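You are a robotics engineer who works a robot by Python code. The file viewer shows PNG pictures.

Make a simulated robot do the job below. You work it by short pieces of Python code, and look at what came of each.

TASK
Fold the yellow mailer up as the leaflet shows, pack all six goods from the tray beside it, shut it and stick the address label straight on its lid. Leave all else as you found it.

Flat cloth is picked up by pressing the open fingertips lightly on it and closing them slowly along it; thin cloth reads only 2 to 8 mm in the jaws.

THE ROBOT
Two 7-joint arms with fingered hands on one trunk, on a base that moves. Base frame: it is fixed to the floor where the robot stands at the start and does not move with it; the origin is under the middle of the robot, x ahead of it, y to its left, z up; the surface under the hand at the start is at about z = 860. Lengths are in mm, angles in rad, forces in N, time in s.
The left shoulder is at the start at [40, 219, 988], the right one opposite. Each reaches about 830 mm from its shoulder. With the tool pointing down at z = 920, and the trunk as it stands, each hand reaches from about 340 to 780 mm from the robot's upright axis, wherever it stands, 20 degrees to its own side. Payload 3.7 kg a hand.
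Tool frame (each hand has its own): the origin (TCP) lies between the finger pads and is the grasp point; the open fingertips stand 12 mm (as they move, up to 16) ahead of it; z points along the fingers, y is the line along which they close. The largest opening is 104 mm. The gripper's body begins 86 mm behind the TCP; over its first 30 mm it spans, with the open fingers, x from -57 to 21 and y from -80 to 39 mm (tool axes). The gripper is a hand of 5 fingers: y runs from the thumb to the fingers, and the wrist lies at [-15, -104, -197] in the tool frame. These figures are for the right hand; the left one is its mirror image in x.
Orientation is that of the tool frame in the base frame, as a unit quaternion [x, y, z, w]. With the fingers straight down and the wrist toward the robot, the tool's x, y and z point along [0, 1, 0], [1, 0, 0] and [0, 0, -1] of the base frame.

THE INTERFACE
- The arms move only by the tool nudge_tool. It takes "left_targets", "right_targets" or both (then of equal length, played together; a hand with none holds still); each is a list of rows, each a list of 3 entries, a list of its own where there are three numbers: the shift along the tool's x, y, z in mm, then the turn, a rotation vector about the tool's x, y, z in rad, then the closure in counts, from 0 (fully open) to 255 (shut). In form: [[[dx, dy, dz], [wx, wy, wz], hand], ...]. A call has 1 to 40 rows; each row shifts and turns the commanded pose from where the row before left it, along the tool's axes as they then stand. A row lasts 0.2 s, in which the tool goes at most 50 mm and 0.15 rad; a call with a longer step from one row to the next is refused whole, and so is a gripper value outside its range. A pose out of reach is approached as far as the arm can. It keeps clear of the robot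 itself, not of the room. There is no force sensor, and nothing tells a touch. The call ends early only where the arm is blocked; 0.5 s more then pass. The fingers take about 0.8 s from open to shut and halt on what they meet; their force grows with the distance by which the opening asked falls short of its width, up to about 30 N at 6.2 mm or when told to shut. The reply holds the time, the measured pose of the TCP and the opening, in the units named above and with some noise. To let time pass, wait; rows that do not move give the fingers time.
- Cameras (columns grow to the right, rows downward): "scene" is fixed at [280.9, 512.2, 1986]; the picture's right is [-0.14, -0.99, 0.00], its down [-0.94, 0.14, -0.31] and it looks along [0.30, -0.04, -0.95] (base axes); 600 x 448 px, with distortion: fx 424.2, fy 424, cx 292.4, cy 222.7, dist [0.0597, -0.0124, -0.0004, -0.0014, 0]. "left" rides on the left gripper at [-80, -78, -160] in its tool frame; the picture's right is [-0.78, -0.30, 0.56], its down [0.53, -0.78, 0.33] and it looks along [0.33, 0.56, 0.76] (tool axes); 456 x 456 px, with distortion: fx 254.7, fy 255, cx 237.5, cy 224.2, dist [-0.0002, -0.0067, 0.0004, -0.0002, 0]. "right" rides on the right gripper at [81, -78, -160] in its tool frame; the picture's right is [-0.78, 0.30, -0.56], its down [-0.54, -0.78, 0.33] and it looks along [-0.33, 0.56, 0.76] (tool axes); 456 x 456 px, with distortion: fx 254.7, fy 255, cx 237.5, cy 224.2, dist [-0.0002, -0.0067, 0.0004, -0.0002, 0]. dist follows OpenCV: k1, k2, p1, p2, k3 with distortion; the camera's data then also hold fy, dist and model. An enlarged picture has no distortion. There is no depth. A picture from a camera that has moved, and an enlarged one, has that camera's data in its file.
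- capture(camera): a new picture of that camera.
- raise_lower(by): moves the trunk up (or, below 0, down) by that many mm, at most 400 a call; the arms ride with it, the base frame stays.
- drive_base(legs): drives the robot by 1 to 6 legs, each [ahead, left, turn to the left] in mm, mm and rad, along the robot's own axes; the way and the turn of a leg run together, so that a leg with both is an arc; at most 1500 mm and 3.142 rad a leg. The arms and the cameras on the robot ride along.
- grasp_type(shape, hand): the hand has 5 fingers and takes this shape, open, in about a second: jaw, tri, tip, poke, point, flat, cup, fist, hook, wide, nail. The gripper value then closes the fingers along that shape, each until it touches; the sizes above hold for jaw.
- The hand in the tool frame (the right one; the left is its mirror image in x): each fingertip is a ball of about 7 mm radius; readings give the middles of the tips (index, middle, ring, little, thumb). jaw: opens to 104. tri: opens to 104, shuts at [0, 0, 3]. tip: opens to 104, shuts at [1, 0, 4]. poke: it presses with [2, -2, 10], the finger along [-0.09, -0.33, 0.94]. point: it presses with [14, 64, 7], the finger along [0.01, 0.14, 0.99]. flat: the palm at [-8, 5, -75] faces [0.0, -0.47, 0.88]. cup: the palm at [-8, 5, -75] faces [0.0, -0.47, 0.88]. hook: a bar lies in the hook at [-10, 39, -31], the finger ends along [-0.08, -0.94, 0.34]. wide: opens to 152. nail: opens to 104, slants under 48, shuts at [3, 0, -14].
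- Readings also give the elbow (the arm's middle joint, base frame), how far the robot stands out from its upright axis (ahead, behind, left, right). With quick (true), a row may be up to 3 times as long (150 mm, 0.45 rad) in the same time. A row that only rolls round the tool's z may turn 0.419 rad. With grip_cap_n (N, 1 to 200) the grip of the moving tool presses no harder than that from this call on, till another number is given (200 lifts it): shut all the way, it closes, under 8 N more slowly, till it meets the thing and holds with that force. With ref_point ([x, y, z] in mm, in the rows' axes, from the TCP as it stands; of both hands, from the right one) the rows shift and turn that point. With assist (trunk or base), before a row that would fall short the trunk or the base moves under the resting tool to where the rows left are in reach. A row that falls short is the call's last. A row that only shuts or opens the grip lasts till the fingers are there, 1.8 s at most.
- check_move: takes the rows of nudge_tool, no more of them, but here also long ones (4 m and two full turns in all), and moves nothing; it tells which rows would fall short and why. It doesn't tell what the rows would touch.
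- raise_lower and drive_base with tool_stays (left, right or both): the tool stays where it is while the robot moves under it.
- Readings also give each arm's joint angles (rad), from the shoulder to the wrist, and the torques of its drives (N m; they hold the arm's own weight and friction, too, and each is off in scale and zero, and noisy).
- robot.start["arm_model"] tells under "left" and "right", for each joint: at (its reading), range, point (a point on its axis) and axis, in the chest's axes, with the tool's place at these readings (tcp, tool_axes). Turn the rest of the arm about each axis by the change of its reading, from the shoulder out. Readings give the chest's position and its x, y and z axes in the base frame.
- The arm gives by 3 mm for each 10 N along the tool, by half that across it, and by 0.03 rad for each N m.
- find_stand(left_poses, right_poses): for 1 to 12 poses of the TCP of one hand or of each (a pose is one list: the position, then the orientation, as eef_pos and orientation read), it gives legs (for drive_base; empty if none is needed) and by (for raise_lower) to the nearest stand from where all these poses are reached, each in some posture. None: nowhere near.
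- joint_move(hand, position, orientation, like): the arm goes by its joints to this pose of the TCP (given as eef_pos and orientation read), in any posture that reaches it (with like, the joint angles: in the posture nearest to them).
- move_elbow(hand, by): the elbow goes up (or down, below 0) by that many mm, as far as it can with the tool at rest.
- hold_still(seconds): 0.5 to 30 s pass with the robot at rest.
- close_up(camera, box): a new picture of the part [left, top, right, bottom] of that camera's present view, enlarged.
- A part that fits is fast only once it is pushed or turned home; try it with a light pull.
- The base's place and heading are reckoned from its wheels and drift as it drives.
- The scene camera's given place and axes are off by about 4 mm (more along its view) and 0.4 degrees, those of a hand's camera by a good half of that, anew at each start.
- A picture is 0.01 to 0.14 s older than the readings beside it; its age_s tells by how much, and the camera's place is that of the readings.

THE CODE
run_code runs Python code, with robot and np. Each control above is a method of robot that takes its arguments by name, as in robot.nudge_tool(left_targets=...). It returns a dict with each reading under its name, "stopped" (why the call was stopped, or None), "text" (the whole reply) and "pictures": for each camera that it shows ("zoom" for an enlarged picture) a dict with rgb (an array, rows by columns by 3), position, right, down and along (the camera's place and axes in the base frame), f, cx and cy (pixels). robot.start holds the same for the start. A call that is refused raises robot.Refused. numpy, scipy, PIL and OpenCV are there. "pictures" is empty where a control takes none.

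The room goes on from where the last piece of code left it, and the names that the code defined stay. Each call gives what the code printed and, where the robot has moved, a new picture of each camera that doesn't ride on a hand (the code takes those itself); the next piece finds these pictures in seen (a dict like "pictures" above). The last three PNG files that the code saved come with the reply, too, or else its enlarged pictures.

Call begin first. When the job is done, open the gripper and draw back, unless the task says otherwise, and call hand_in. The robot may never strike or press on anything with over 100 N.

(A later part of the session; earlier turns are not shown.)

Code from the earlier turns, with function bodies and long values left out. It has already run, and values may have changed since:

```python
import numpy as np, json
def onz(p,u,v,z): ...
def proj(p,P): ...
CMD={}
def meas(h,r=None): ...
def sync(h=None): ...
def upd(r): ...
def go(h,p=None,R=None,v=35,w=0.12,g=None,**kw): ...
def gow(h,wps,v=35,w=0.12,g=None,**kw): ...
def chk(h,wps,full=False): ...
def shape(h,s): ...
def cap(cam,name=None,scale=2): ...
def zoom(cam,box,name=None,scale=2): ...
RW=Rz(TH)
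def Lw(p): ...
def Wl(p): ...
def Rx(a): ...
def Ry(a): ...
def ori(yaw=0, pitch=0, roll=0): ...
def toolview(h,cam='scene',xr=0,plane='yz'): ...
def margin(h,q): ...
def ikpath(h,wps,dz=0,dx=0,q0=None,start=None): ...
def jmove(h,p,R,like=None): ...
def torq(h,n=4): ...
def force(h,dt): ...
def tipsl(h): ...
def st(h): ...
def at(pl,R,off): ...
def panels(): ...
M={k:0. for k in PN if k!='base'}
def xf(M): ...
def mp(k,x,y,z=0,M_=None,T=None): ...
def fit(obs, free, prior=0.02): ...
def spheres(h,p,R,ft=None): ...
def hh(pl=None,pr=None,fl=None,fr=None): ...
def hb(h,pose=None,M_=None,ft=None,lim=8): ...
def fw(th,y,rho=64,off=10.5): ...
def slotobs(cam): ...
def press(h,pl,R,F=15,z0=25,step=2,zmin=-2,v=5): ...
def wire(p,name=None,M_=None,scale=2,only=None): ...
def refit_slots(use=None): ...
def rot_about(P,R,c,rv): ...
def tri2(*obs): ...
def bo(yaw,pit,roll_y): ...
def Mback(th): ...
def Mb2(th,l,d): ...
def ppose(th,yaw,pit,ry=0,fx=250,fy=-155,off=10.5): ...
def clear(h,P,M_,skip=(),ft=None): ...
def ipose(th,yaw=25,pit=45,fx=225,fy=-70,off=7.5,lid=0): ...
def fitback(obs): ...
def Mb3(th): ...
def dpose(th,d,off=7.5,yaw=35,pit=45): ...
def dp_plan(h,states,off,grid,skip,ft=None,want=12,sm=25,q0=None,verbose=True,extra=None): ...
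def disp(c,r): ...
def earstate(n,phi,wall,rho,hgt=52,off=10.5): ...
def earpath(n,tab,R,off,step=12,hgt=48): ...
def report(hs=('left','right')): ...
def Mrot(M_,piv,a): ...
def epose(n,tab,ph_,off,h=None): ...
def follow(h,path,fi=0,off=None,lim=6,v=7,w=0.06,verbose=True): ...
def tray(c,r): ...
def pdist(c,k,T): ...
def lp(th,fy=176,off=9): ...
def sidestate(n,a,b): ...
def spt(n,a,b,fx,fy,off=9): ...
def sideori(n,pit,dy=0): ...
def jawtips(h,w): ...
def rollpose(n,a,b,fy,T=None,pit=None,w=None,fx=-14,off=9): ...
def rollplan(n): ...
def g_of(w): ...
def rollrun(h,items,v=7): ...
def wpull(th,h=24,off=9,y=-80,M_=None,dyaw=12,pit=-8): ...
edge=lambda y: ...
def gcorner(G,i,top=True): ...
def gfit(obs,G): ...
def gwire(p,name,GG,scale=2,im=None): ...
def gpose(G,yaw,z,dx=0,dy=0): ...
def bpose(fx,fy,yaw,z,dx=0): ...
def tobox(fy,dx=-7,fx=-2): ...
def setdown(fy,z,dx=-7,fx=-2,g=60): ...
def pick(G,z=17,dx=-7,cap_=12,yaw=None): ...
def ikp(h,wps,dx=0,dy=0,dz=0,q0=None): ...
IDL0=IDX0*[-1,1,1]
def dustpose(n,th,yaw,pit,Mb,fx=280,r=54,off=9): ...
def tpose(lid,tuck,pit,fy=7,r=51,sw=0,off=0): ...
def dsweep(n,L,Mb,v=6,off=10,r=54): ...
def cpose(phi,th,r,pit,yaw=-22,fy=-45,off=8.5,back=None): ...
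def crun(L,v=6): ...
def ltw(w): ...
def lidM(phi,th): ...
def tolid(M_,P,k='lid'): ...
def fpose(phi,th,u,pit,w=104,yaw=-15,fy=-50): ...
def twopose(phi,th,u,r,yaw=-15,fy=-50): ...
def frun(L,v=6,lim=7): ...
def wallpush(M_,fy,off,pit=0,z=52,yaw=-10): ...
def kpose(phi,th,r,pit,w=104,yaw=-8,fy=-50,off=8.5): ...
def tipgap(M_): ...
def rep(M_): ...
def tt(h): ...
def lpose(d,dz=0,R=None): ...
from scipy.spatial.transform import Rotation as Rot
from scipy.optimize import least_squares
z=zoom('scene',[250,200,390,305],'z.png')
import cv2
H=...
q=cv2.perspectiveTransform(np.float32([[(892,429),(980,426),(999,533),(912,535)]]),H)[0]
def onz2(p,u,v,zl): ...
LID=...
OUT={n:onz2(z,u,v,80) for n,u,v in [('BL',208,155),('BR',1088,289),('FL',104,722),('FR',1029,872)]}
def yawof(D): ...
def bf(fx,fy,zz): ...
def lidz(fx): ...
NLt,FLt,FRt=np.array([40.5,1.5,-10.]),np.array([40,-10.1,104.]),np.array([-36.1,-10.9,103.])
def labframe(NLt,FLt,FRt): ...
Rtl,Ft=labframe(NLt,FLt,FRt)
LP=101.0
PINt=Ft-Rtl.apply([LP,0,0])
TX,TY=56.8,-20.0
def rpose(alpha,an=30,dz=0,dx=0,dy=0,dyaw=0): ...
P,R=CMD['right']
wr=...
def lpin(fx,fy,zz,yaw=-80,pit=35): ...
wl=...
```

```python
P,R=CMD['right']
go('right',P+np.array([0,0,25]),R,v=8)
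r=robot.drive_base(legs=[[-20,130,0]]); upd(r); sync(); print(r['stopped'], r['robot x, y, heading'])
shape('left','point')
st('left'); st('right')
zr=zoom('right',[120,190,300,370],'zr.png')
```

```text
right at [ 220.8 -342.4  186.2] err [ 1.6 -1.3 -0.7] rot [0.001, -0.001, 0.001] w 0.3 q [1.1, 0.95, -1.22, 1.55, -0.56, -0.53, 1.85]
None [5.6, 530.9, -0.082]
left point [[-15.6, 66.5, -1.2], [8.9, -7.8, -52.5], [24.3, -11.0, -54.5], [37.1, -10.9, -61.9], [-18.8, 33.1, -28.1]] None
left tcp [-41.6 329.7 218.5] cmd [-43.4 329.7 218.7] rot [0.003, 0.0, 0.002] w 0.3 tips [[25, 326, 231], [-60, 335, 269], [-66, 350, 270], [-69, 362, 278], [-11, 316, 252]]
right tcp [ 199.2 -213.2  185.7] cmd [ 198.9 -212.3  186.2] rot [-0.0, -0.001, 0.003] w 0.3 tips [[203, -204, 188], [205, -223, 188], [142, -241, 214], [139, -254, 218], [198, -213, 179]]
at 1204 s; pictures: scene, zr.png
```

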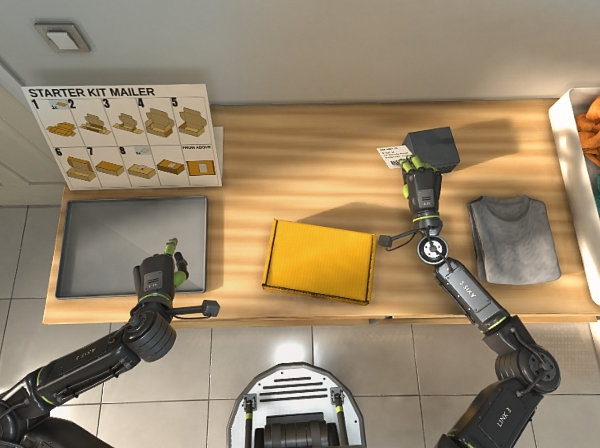

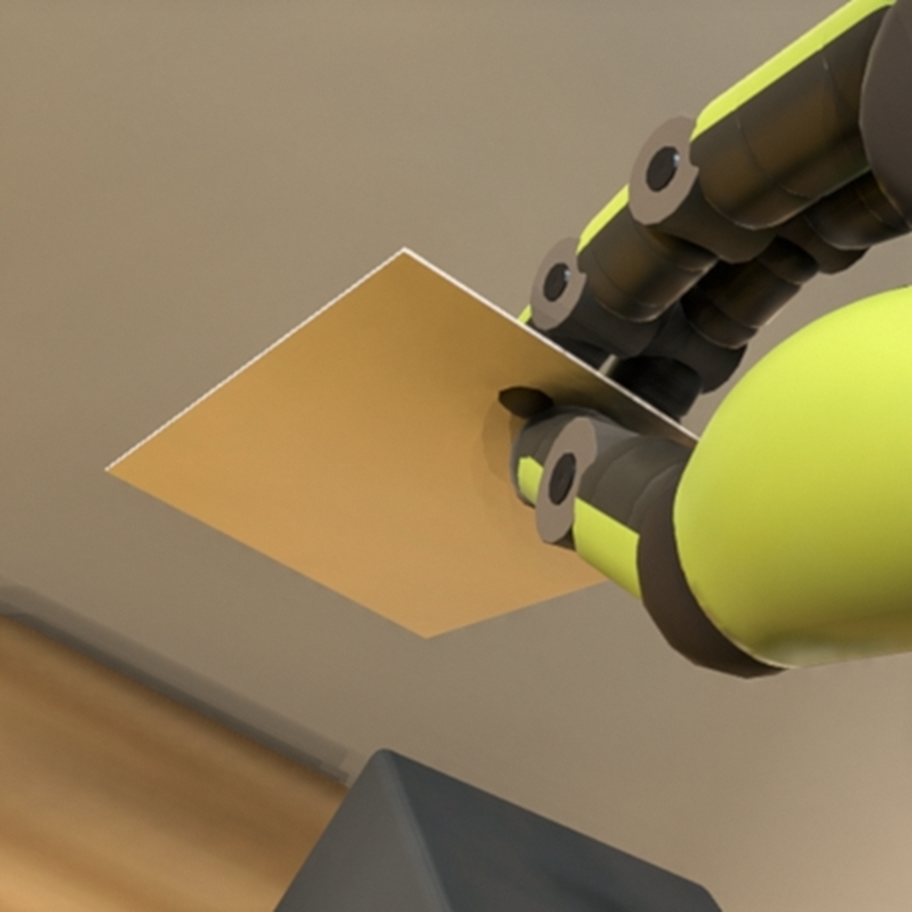

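```python
wr=[(Lw([90,-120,190]),ori(-4,62,0)),rpose(30,30,40)]
print(chk('right',wr))
gow('right',wr,v=14)
wl=[(Lw([20,280,220]),ori(-35,15,0)),lpin(45,110,190,-70,15)]
print(chk('left',wl))
gow('left',wl,v=25)
zr=zoom('right',[120,190,300,370],'zr.png'); z=zoom('scene',[250,200,390,305],'z.png'); pl=cap('left','l.png')
```

```text
right every row is in reach
True
right at [-38.9 -14.2 171.2] err [-0.5 -0.4 -0.8] rot [0.003, 0.001, 0.004] w 0.3 q [0.78, 0.52, -1.39, 2.29, -0.96, -1.76, 1.27]
left every row is in reach
True
left at [ 72.7 163.3 172.5] err [ 0.2 -0.2  1.5] rot [0.005, 0.002, -0.003] w 0.3 q [1.39, 0.5, -1.07, 1.15, 1.94, -1.28, -0.89]
at 1213 s; pictures: scene, zr.png, z.png, l.png
```

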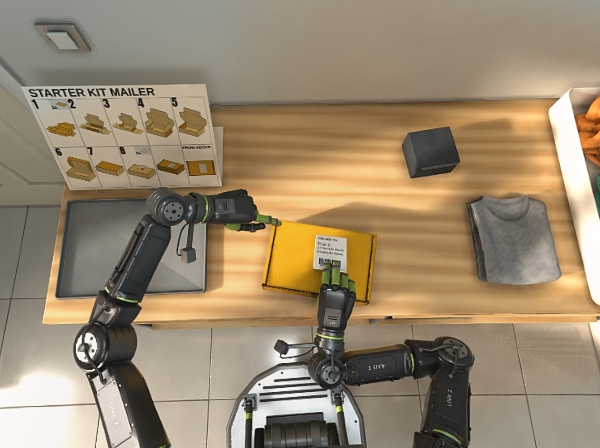

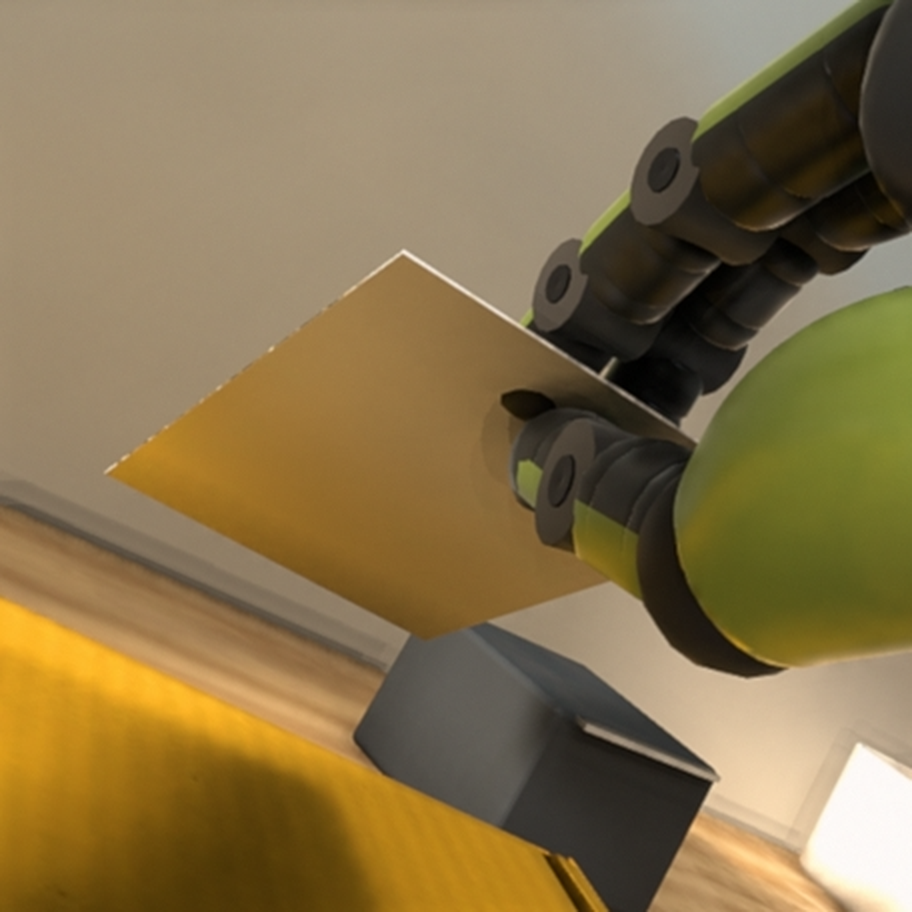

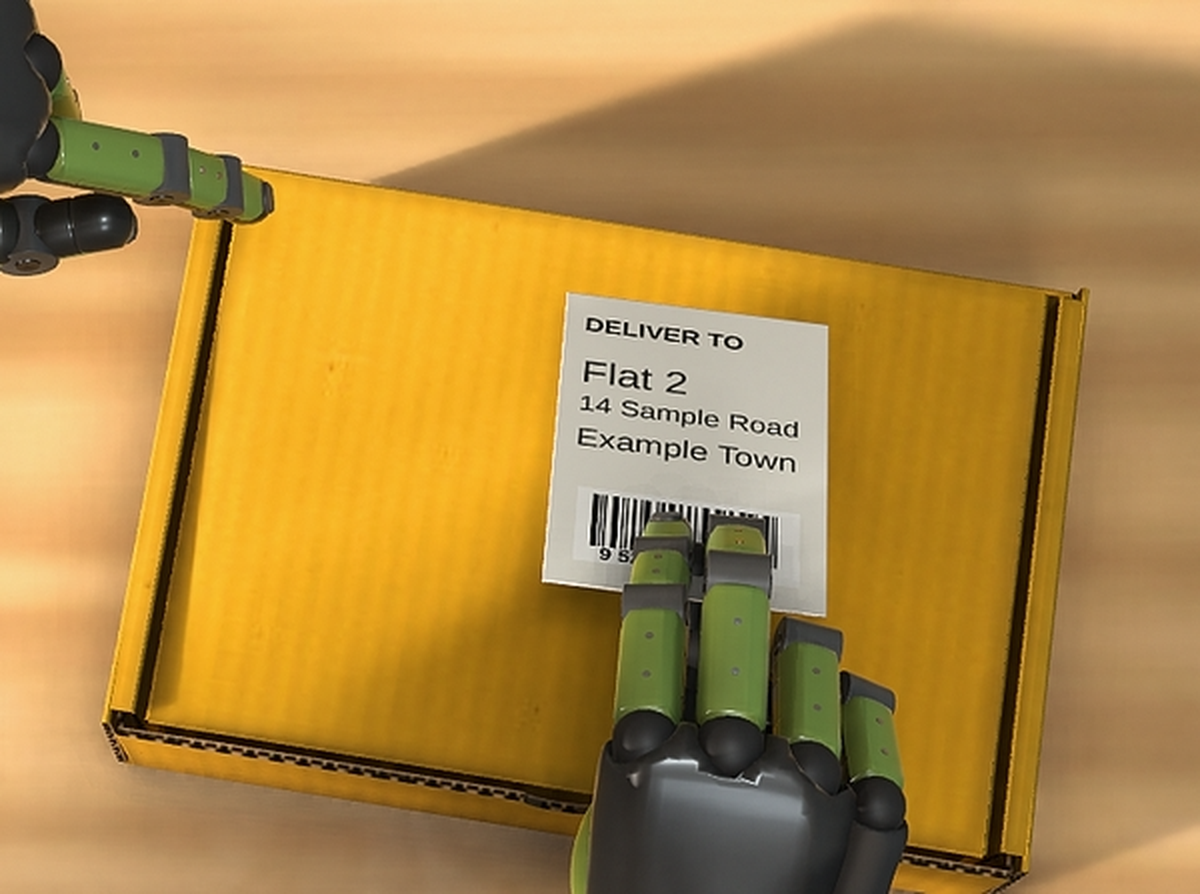

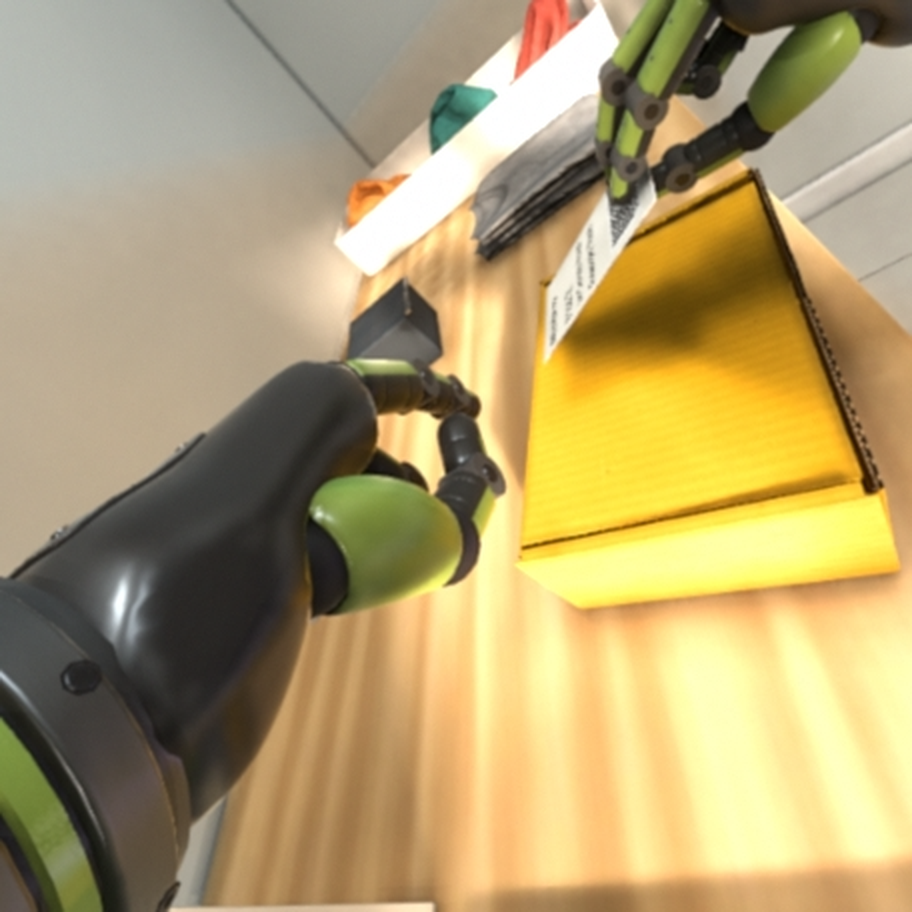

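```python
LL,LW_=114.6,76.1
LCN={'FL':(0,LW_/2,0),'FR':(0,-LW_/2,0),'NL':(-LL,LW_/2,0),'NR':(-LL,-LW_/2,0)}
def labpts(x,names):
    Rl=Rot.from_euler('ZYX',x[3:6],degrees=True)
    return np.array([x[:3]+Rl.apply(LCN[n]) for n in names])
def LwN(A): return np.array([Lw(a) for a in A])
def flat(p):
    a=np.radians(M['yaw']); d=np.array(p[:2])-[M['x'],M['y']]
    return np.array([d[0]*np.cos(a)+d[1]*np.sin(a), -d[0]*np.sin(a)+d[1]*np.cos(a), p[2]])
def labfit(sc,hc,ref=[],off0=(0,0,0),wo=0.3,x0=None):
    # sc: (pic,{name:(u,v)}) scene; hc: list of the same for hand cameras; ref: (pic,u,v,local point)
    def f(x):
        r=[]; off=x[6:9]
        pic,D=sc; U=proj(pic,LwN(labpts(x,list(D))))*2; r+=list(((U-np.array(list(D.values())))/1.5).ravel())
        for pic,D in hc:
            U=proj(pic,LwN(labpts(x,list(D))+off))*2; r+=list(((U-np.array(list(D.values())))/2.0).ravel())
        for pic,u,v,p in ref:
            r+=list(((proj(pic,Lw(np.array(p)+off))[0]*2-(u,v))/2.5))
        r+=list((off-np.array(off0))*wo*np.array([1,1,2]))
        return np.array(r)
    x0=np.r_[bf(TX,TY,110),M['yaw'],30,0,off0] if x0 is None else x0
    s=least_squares(f,x0); x=s.x
    print('far mid flat',flat(x[:3]).round(1),'dyaw %.2f pitch %.1f roll %.1f'%(x[3]-M['yaw'],x[4],x[5]),'off',x[6:9].round(1),'rms %.2f'%np.sqrt(np.mean(s.fun**2)))
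    return x
ref=[(pl,519,566,bf(88,135,80)),(pl,582,609,bf(88,135,0)),(pl,899,571,bf(-89,135,0)),(pl,883,486,bf(-89,135,79)),(pl,757,169,bf(-89,-135,79))]
wire(pl,'lw.png',M)
X=labfit((z,{'FL':(567,293),'FR':(828,325),'NL':(542,582),'NR':(826,615)}),[(zr,{'NL':(404,251),'FL':(104,471),'FR':(428,639)}),(pl,{'FL':(547,362),'NL':(657,199)})],ref)
X2=labfit((z,{'FL':(567,293),'FR':(828,325),'NL':(542,582),'NR':(826,615)}),[(zr,{'NL':(404,251),'FL':(104,471),'FR':(428,639)})],[])
pm,Rm=meas('right')
for X_ in (X,X2): print(Rm.inv().apply(LwN(labpts(X_,['NL','FL','FR'])+X_[6:9])-pm).round(1).tolist())
```

```text
far mid flat [ 52.2 -17.2 117.2] dyaw 2.07 pitch 31.3 roll 0.1 off [ 1.6 -1.9 -0.3] rms 1.15
far mid flat [ 52.5 -17.3 116.7] dyaw 2.08 pitch 31.1 roll 0.2 off [ 0.4 -1.   0.4] rms 0.48
[[39.4, 0.7, -11.9], [41.6, -13.4, 101.8], [-34.4, -13.1, 103.3]]
[[39.9, 0.1, -13.0], [42.1, -13.6, 100.8], [-34.0, -13.4, 102.3]]
at 1213 s; pictures: lw.png
```

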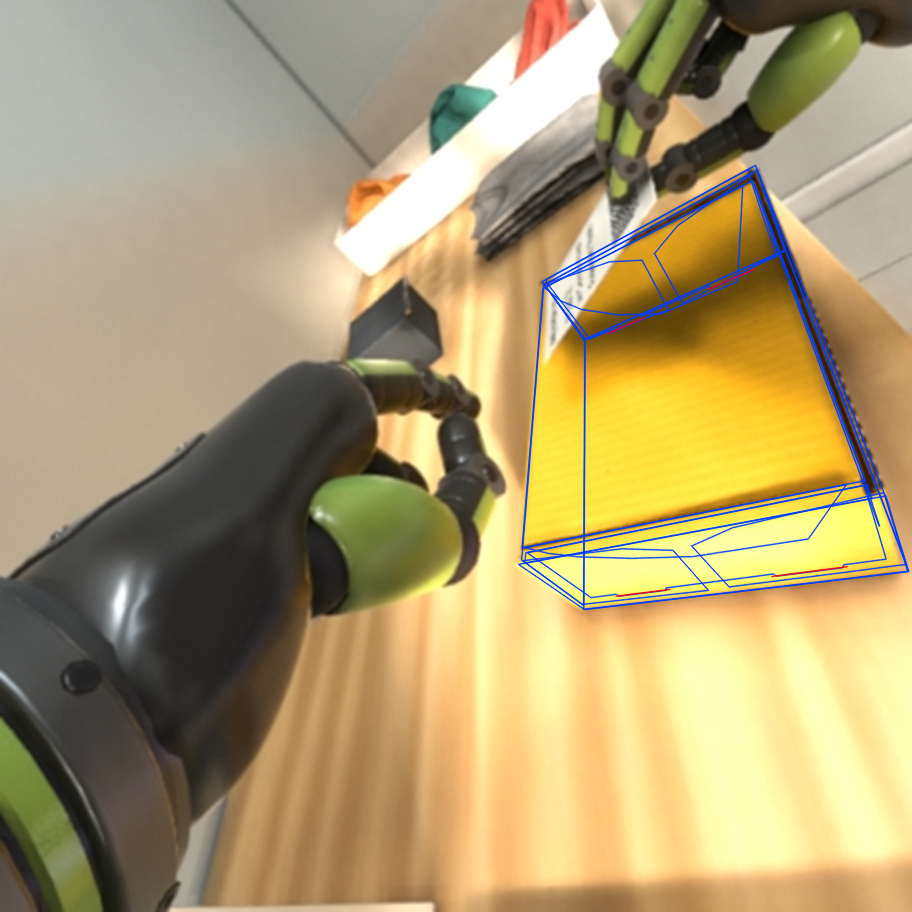

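```python
def setlab(X_):
    global Rtl,Ft,PINt
    pc,Rc=CMD['right']
    A=Rc.inv().apply(LwN(labpts(X_,['NL','FL','FR']))-pc)
    Rtl,Ft=labframe(*A); PINt=Ft-Rtl.apply([LP,0,0]); print('pinch',PINt.round(1))
LP=100.0
setlab((X+X2)/2)
go('right',*rpose(31,31,6),v=6)
zr=zoom('right',[120,190,300,370],'zr.png'); z=zoom('scene',[250,200,390,305],'z.png'); zl=zoom('left',[240,50,420,230],'zl.png')
```

```text
pinch [ 2.5 -2.8  1.5]
right at [-34.  -16.  140.5] err [ 0.4 -1.7 -0.3] rot [-0.004, 0.002, 0.003] w 0.0 q [0.68, 0.51, -1.37, 2.2, -1.06, -1.71, 1.31]
at 1215 s; pictures: scene, zr.png, z.png, zl.png
```

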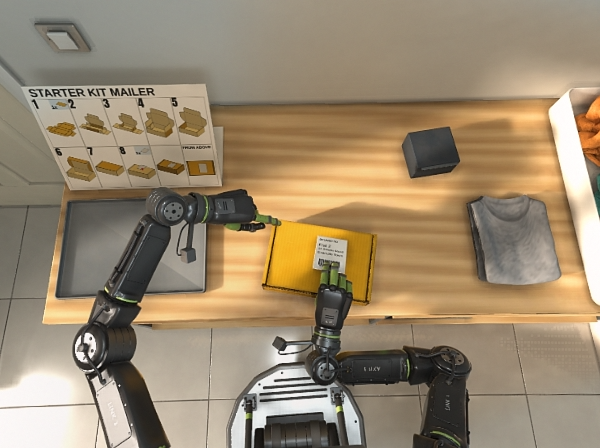

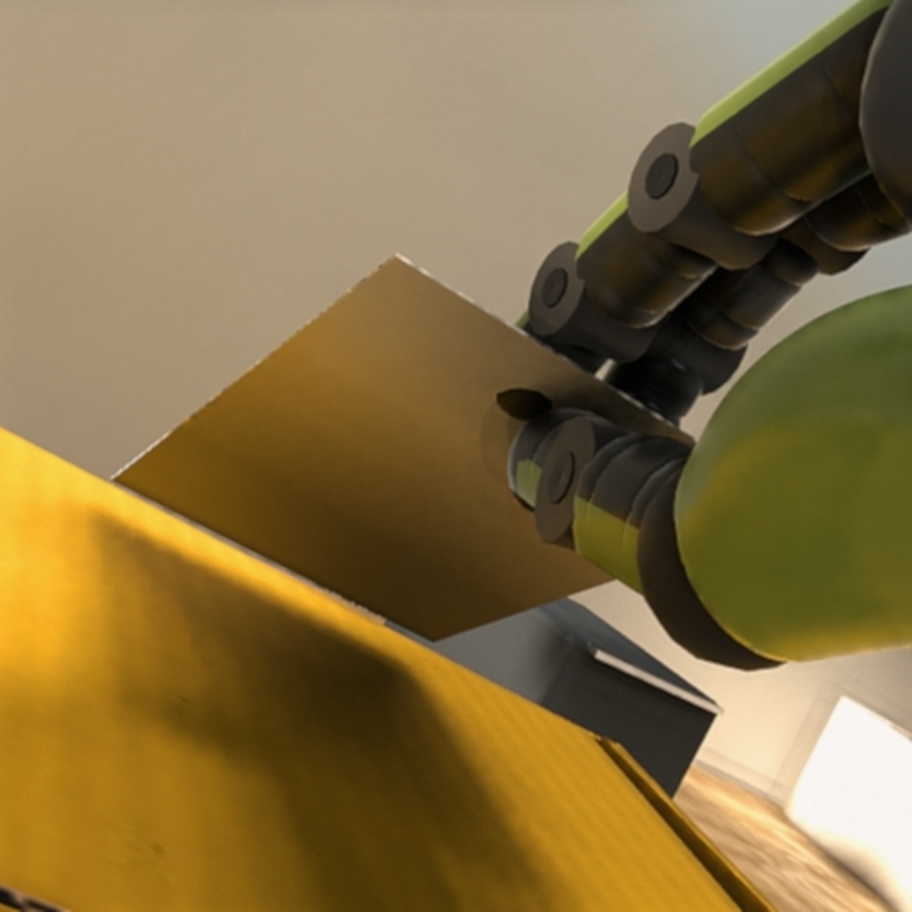

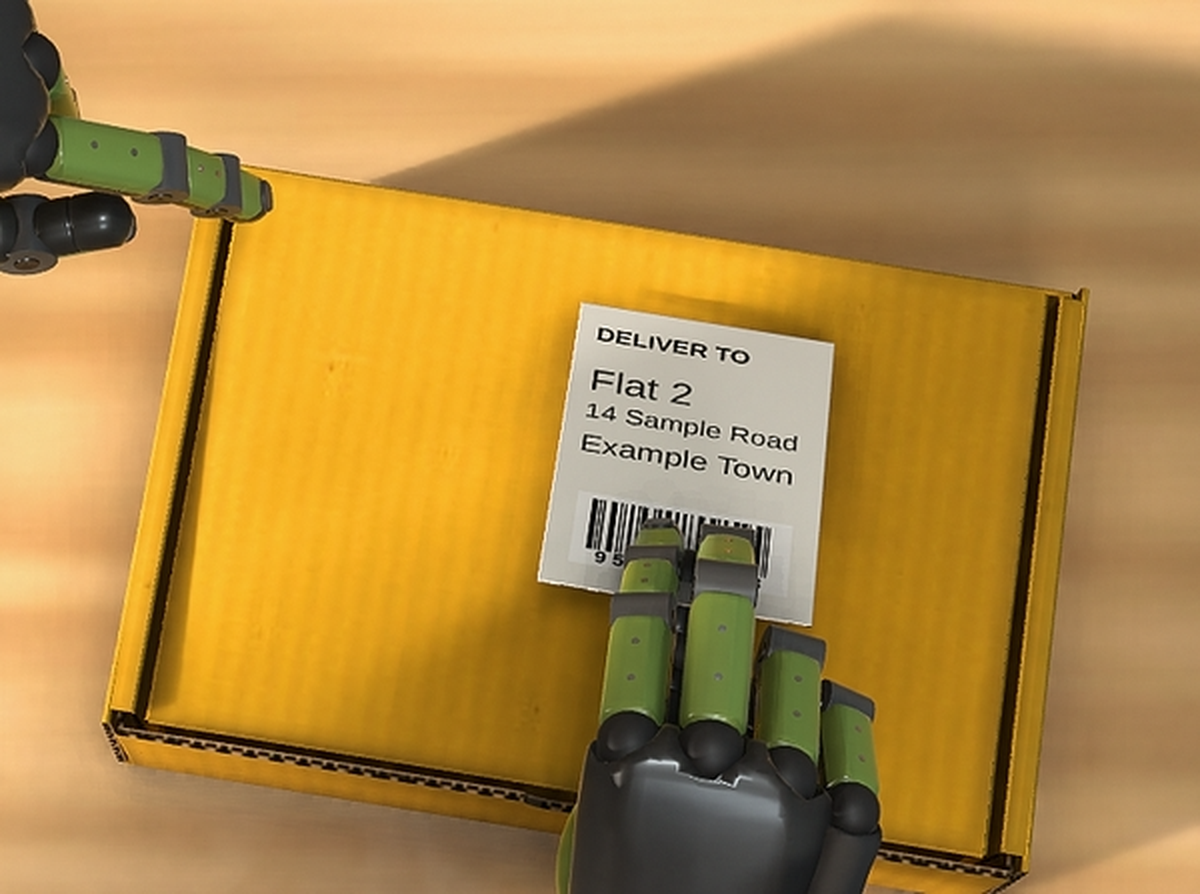

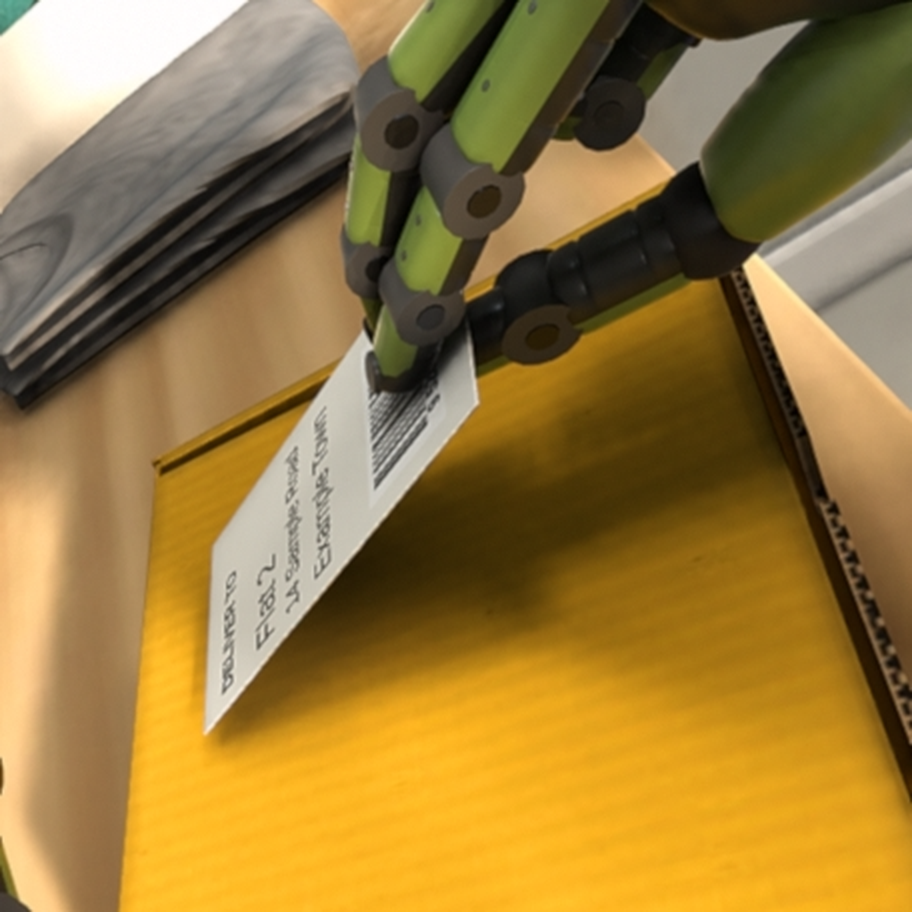

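```python
X=labfit((z,{'FL':(581,303),'FR':(834,343),'NL':(538,581),'NR':(811,625)}),[(zr,{'NL':(397,254),'FL':(110,480),'FR':(434,641)})],[],off0=(0.5,-1,0))
X2=labfit((z,{'FL':(581,303),'FR':(834,343),'NL':(538,581),'NR':(811,625)}),[(zl,{'NL':(479,403),'FL':(205,736),'FR':(212,546)})],[],off0=(1.6,-1.9,0))
print(flat(onz2(z,581,303,85)),flat(onz2(z,834,343,85)))
```

```text
far mid flat [ 57.5 -22.5  86.3] dyaw -1.31 pitch 31.1 roll -1.4 off [ 0.6 -1.7  0.3] rms 0.30
far mid flat [ 57.9 -22.4  84.7] dyaw -1.20 pitch 31.1 roll -1.4 off [ 1.7 -2.3 -0.1] rms 0.24
[58.  15.8 85. ] [ 57.7 -60.6  85. ]
at 1215 s; pictures: none, as the robot has not moved
```

```python
setlab((X+X2)/2)
go('right',*rpose(31,31,3),v=3)
zr=zoom('right',[120,190,300,370],'zr0.png'); z=zoom('scene',[250,200,390,305],'z0.png')
import numpy as _np
def labcorners(pic):
    im=pic['rgb'].astype(float); m=((im[...,2]>95)&(im[...,2]>0.78*im[...,0])).astype(np.uint8)
    n,lab,stt,_=cv2.connectedComponentsWithStats(m); k=1+np.argmax(stt[1:,4]); ys,xs=np.nonzero(lab==k)
    P_=np.c_[xs,ys].astype(float); a=np.radians(8); u=P_@[np.cos(a),np.sin(a)]; v=P_@[-np.sin(a),np.cos(a)]
    return {n_:tuple(P_[np.argmax(s)]*2+0.5) for n_,s in [('FL',-u-v),('FR',u-v),('NL',-u+v),('NR',u+v)]}
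print(labcorners(z))
gow('right',[rpose(31,31,0),rpose(28,31,0),rpose(25,31,0)],v=2)
zr=zoom('right',[120,190,300,370],'zr.png'); z=zoom('scene',[250,200,390,305],'z.png'); zl=zoom('left',[240,50,420,230],'zl.png')
C=labcorners(z); print(C, flat(onz2(z,*C['FL'],80.3)).round(1),flat(onz2(z,*C['FR'],80.3)).round(1))
```

```text
pinch [ 1.9 -2.8  2.6]
right at [-35.1 -14.3 137.7] err [ 0.2 -0.7 -0.4] rot [-0.004, 0.002, 0.004] w 0.0 q [0.67, 0.51, -1.37, 2.2, -1.06, -1.7, 1.34]
{'FL': (np.float64(572.5), np.float64(310.5)), 'FR': (np.float64(818.5), np.float64(348.5)), 'NL': (np.float64(534.5), np.float64(586.5)), 'NR': (np.float64(802.5), np.float64(628.5))}
right at [-39.3 -12.7 126.1] err [ 0.8 -0.2  0.3] rot [-0.004, 0.002, 0.004] w 0.0 q [0.64, 0.51, -1.39, 2.18, -1.1, -1.7, 1.36]
{'FL': (np.float64(572.5), np.float64(316.5)), 'FR': (np.float64(818.5), np.float64(354.5)), 'NL': (np.float64(530.5), np.float64(614.5)), 'NR': (np.float64(796.5), np.float64(656.5))} [54.8 17.6 80.3] [ 54.8 -56.9  80.3]
at 1218 s; pictures: scene, zr.png, z.png, zl.png
```

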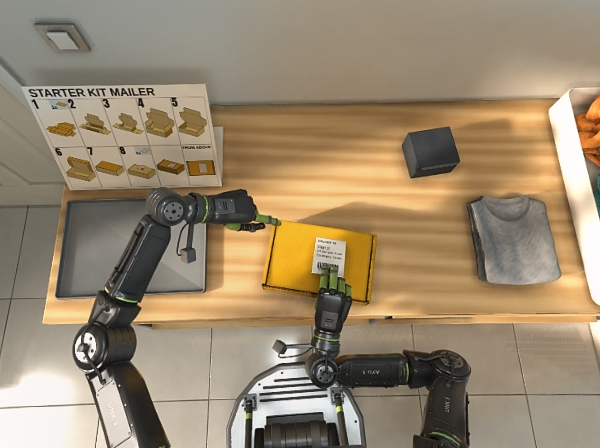

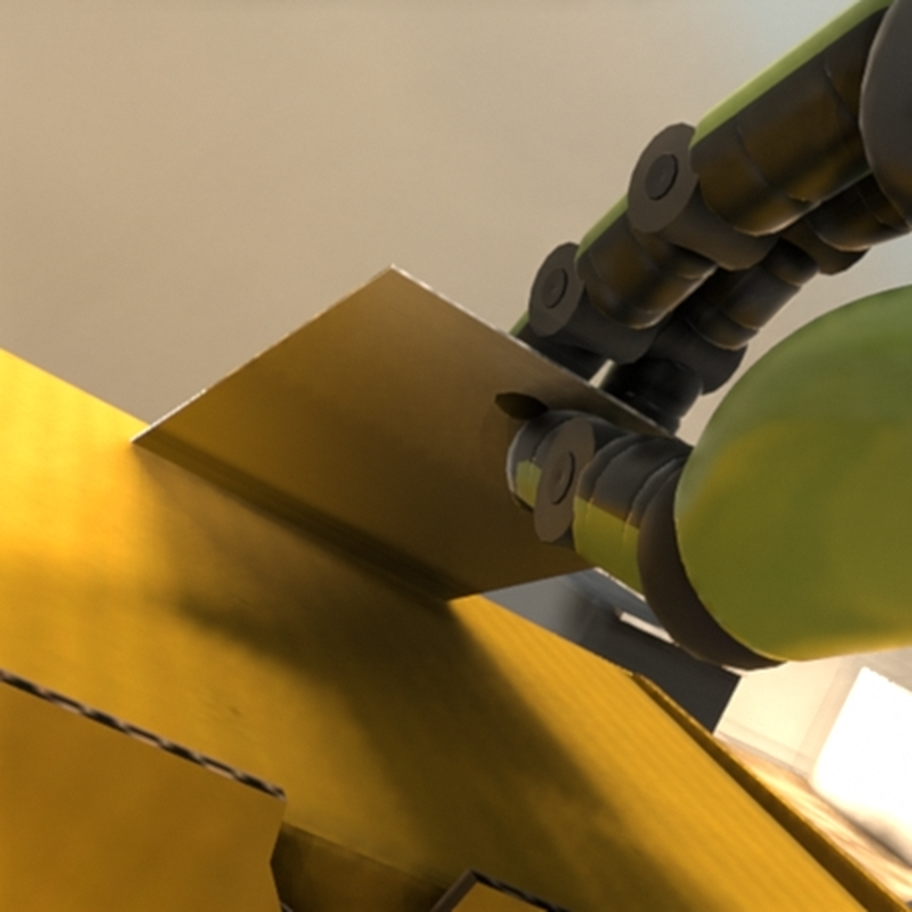

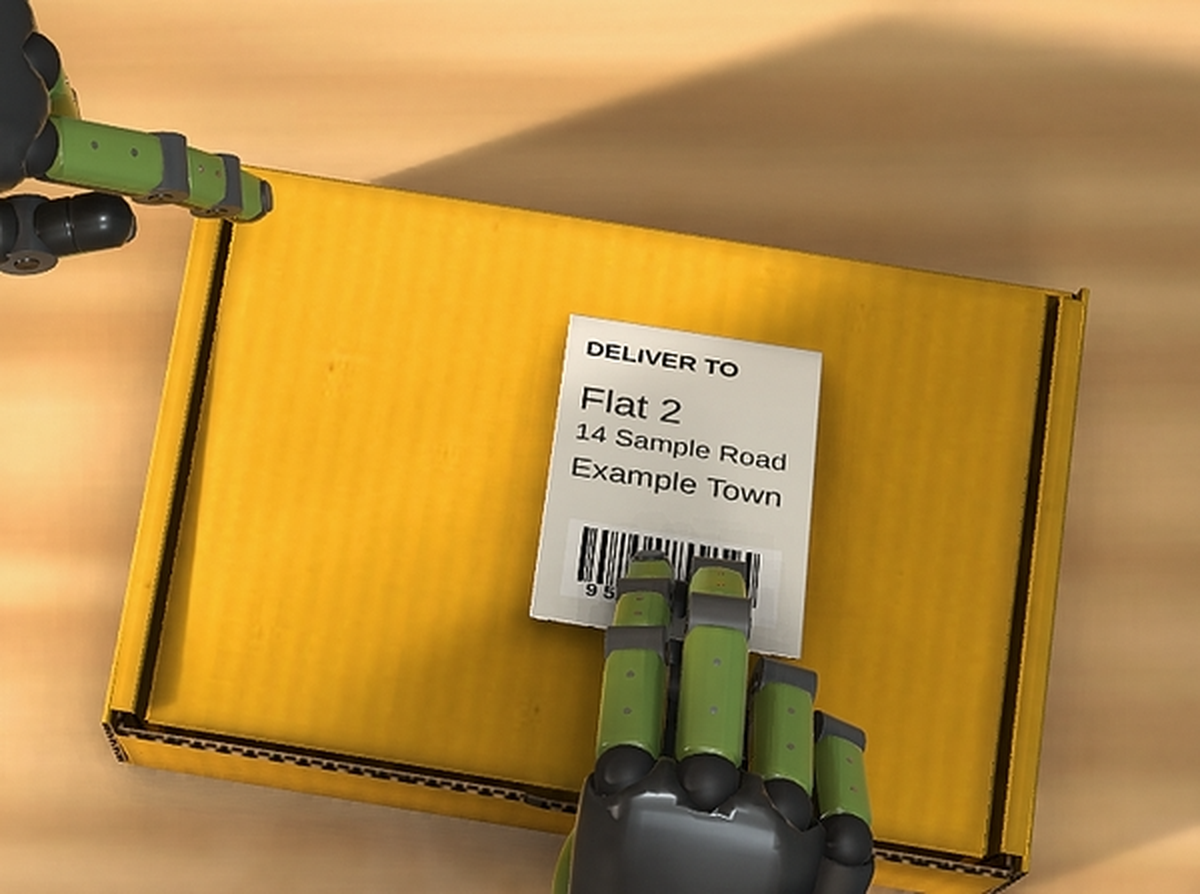

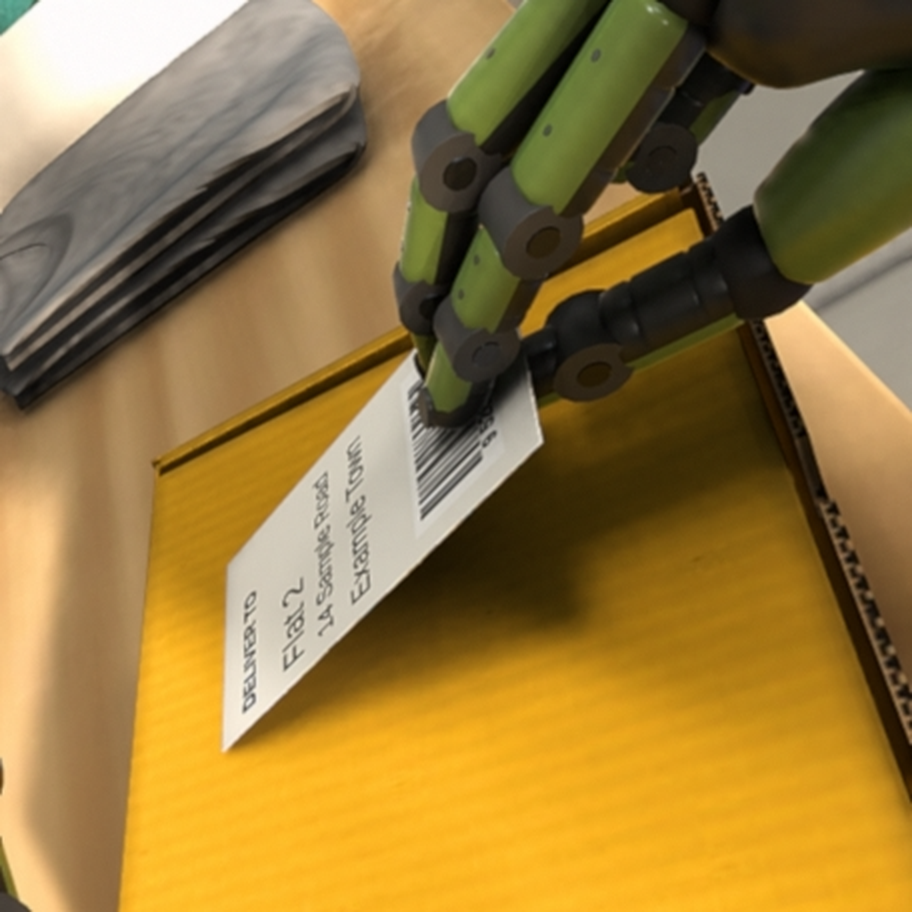

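```python
gow('right',[rpose(a,31,0,dx) for a,dx in ((22,0.4),(19,0.8),(16,1.0),(14,1.0))],v=2)
st('right')
zr=zoom('right',[120,190,300,370],'zr.png'); z=zoom('scene',[250,200,390,305],'z.png'); zl=zoom('left',[240,50,420,230],'zl.png')
C=labcorners(z); print(C, flat(onz2(z,*C['FL'],80.3)).round(1),flat(onz2(z,*C['FR'],80.3)).round(1))
```

```text
right at [-45.6 -13.1 108.6] err [-0.3 -1.7  0.8] rot [-0.004, 0.002, 0.004] w 0.0 q [0.61, 0.5, -1.41, 2.15, -1.14, -1.7, 1.4]
right tcp [-45.6 -13.1 108.6] cmd [-45.4 -11.3 107.8] rot [-0.004, 0.002, 0.004] w 0.0 tips [[-40, -6, 110], [-44, -23, 111], [-111, -24, 130], [-118, -35, 132], [-47, -14, 102]]
{'FL': (np.float64(570.5), np.float64(312.5)), 'FR': (np.float64(816.5), np.float64(350.5)), 'NL': (np.float64(520.5), np.float64(650.5)), 'NR': (np.float64(782.5), np.float64(692.5))} [56.  18.4 80.3] [ 55.9 -56.2  80.3]
at 1220 s; pictures: scene, zr.png, z.png, zl.png
```

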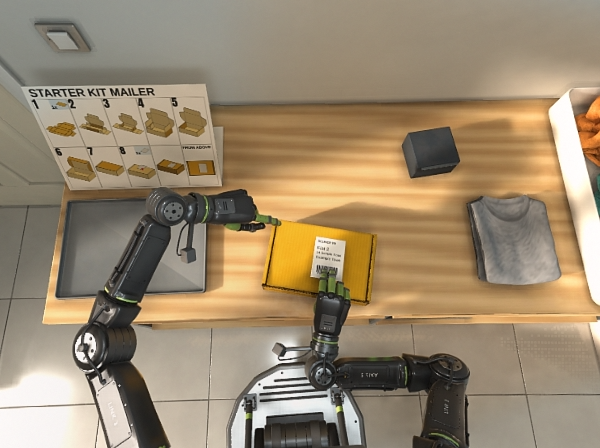

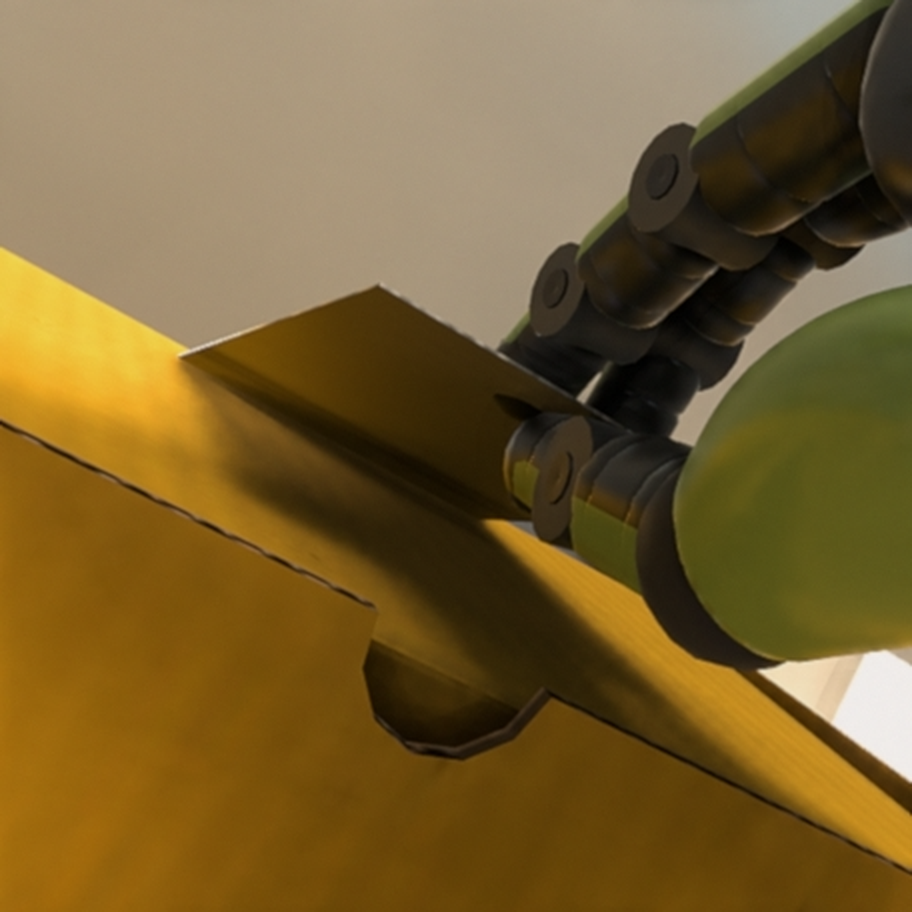

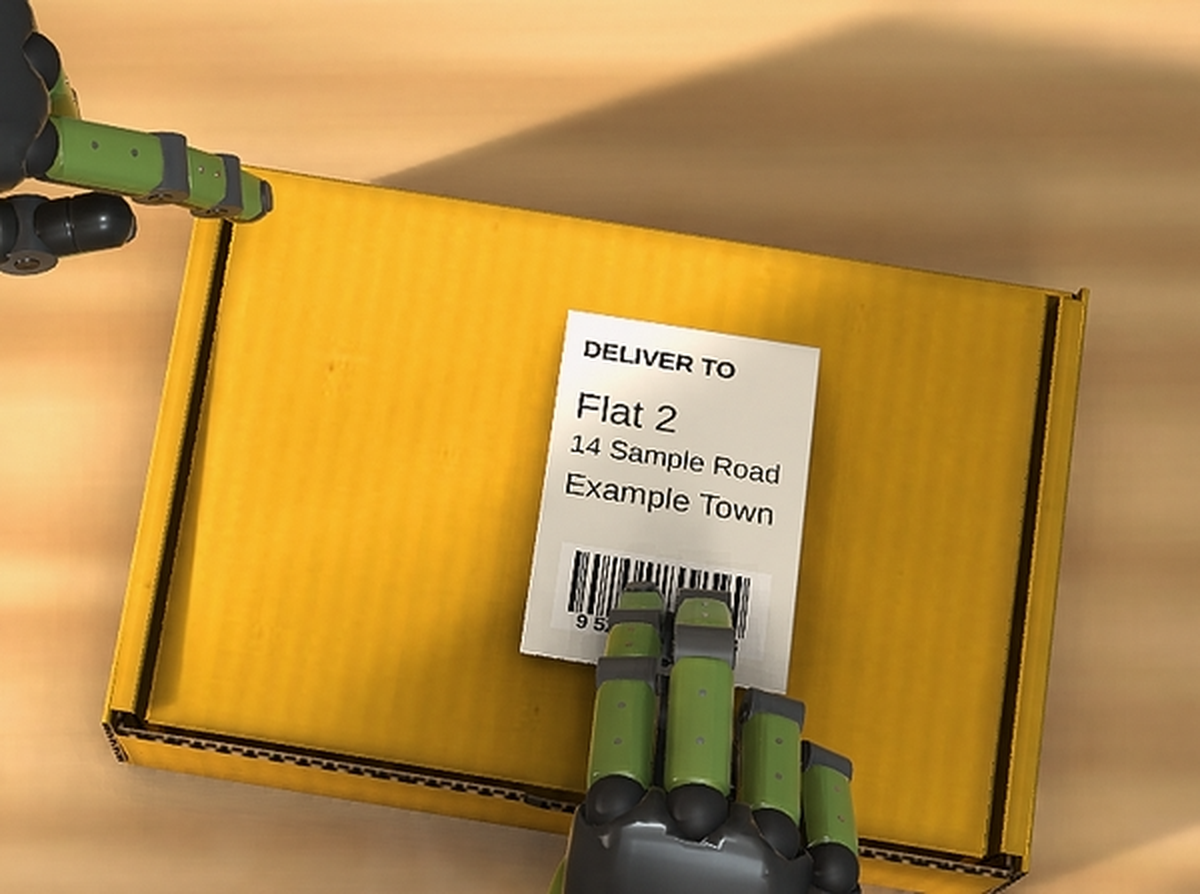

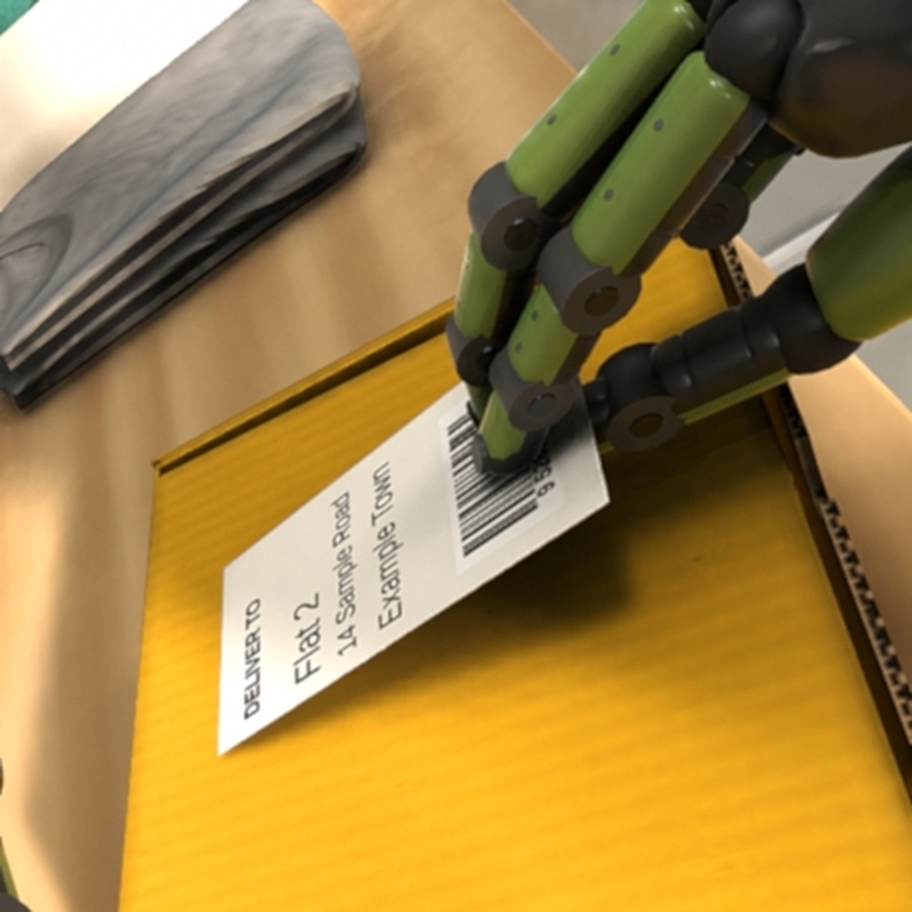

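```python
gow('right',[rpose(12,31,0,1.0,-0.5)],v=2)
OFFL=RW.apply([1.6,-2.0,0])
def lpin(fx,fy,zz,yaw=-70,pit=15):
    R_=bo(yaw,pit,0); P_,R_=at(bf(fx,fy,zz),R_,np.array([-15.0,66.4,-1.5])); return (P_+OFFL,R_)
wl=[lpin(48,-19,150),lpin(48,-19,100)]
print(chk('left',wl))
gow('left',wl[:1],v=20); gow('left',wl[1:],v=8)
st('left'); print(flat(np.array(tipsl('left'))[0]-[1.6,-2,0]).round(1))
zr=zoom('right',[120,150,320,350],'zr.png'); z=zoom('scene',[250,200,390,305],'z.png'); zl=zoom('left',[180,100,380,300],'zl.png')
```

```text
right at [-46.  -11.6 104.5] err [0.3 0.1 0.1] rot [-0.003, 0.001, 0.005] w 0.0 q [0.6, 0.51, -1.41, 2.14, -1.15, -1.7, 1.41]
left every row is in reach
True
left at [ 49.9  33.7 131.4] err [-0.1 -1.6  0. ] rot [0.005, 0.002, -0.003] w 0.3 q [1.35, 0.3, -1.17, 1.21, 1.79, -1.06, -0.7]
left at [50.3 33.8 80.6] err [ 0.3 -1.5 -0.8] rot [0.005, 0.002, -0.003] w 0.3 q [1.26, 0.3, -1.19, 1.19, 1.77, -1.0, -0.77]
left tcp [50.3 33.8 80.6] cmd [50.  35.3 81.4] rot [0.005, 0.002, -0.003] w 0.3 tips [[44, -28, 96], [57, 57, 134], [72, 62, 139], [83, 65, 143], [35, 9, 115]]
[ 48.6 -17.   96.3]
at 1225 s; pictures: scene, zr.png, z.png, zl.png
```

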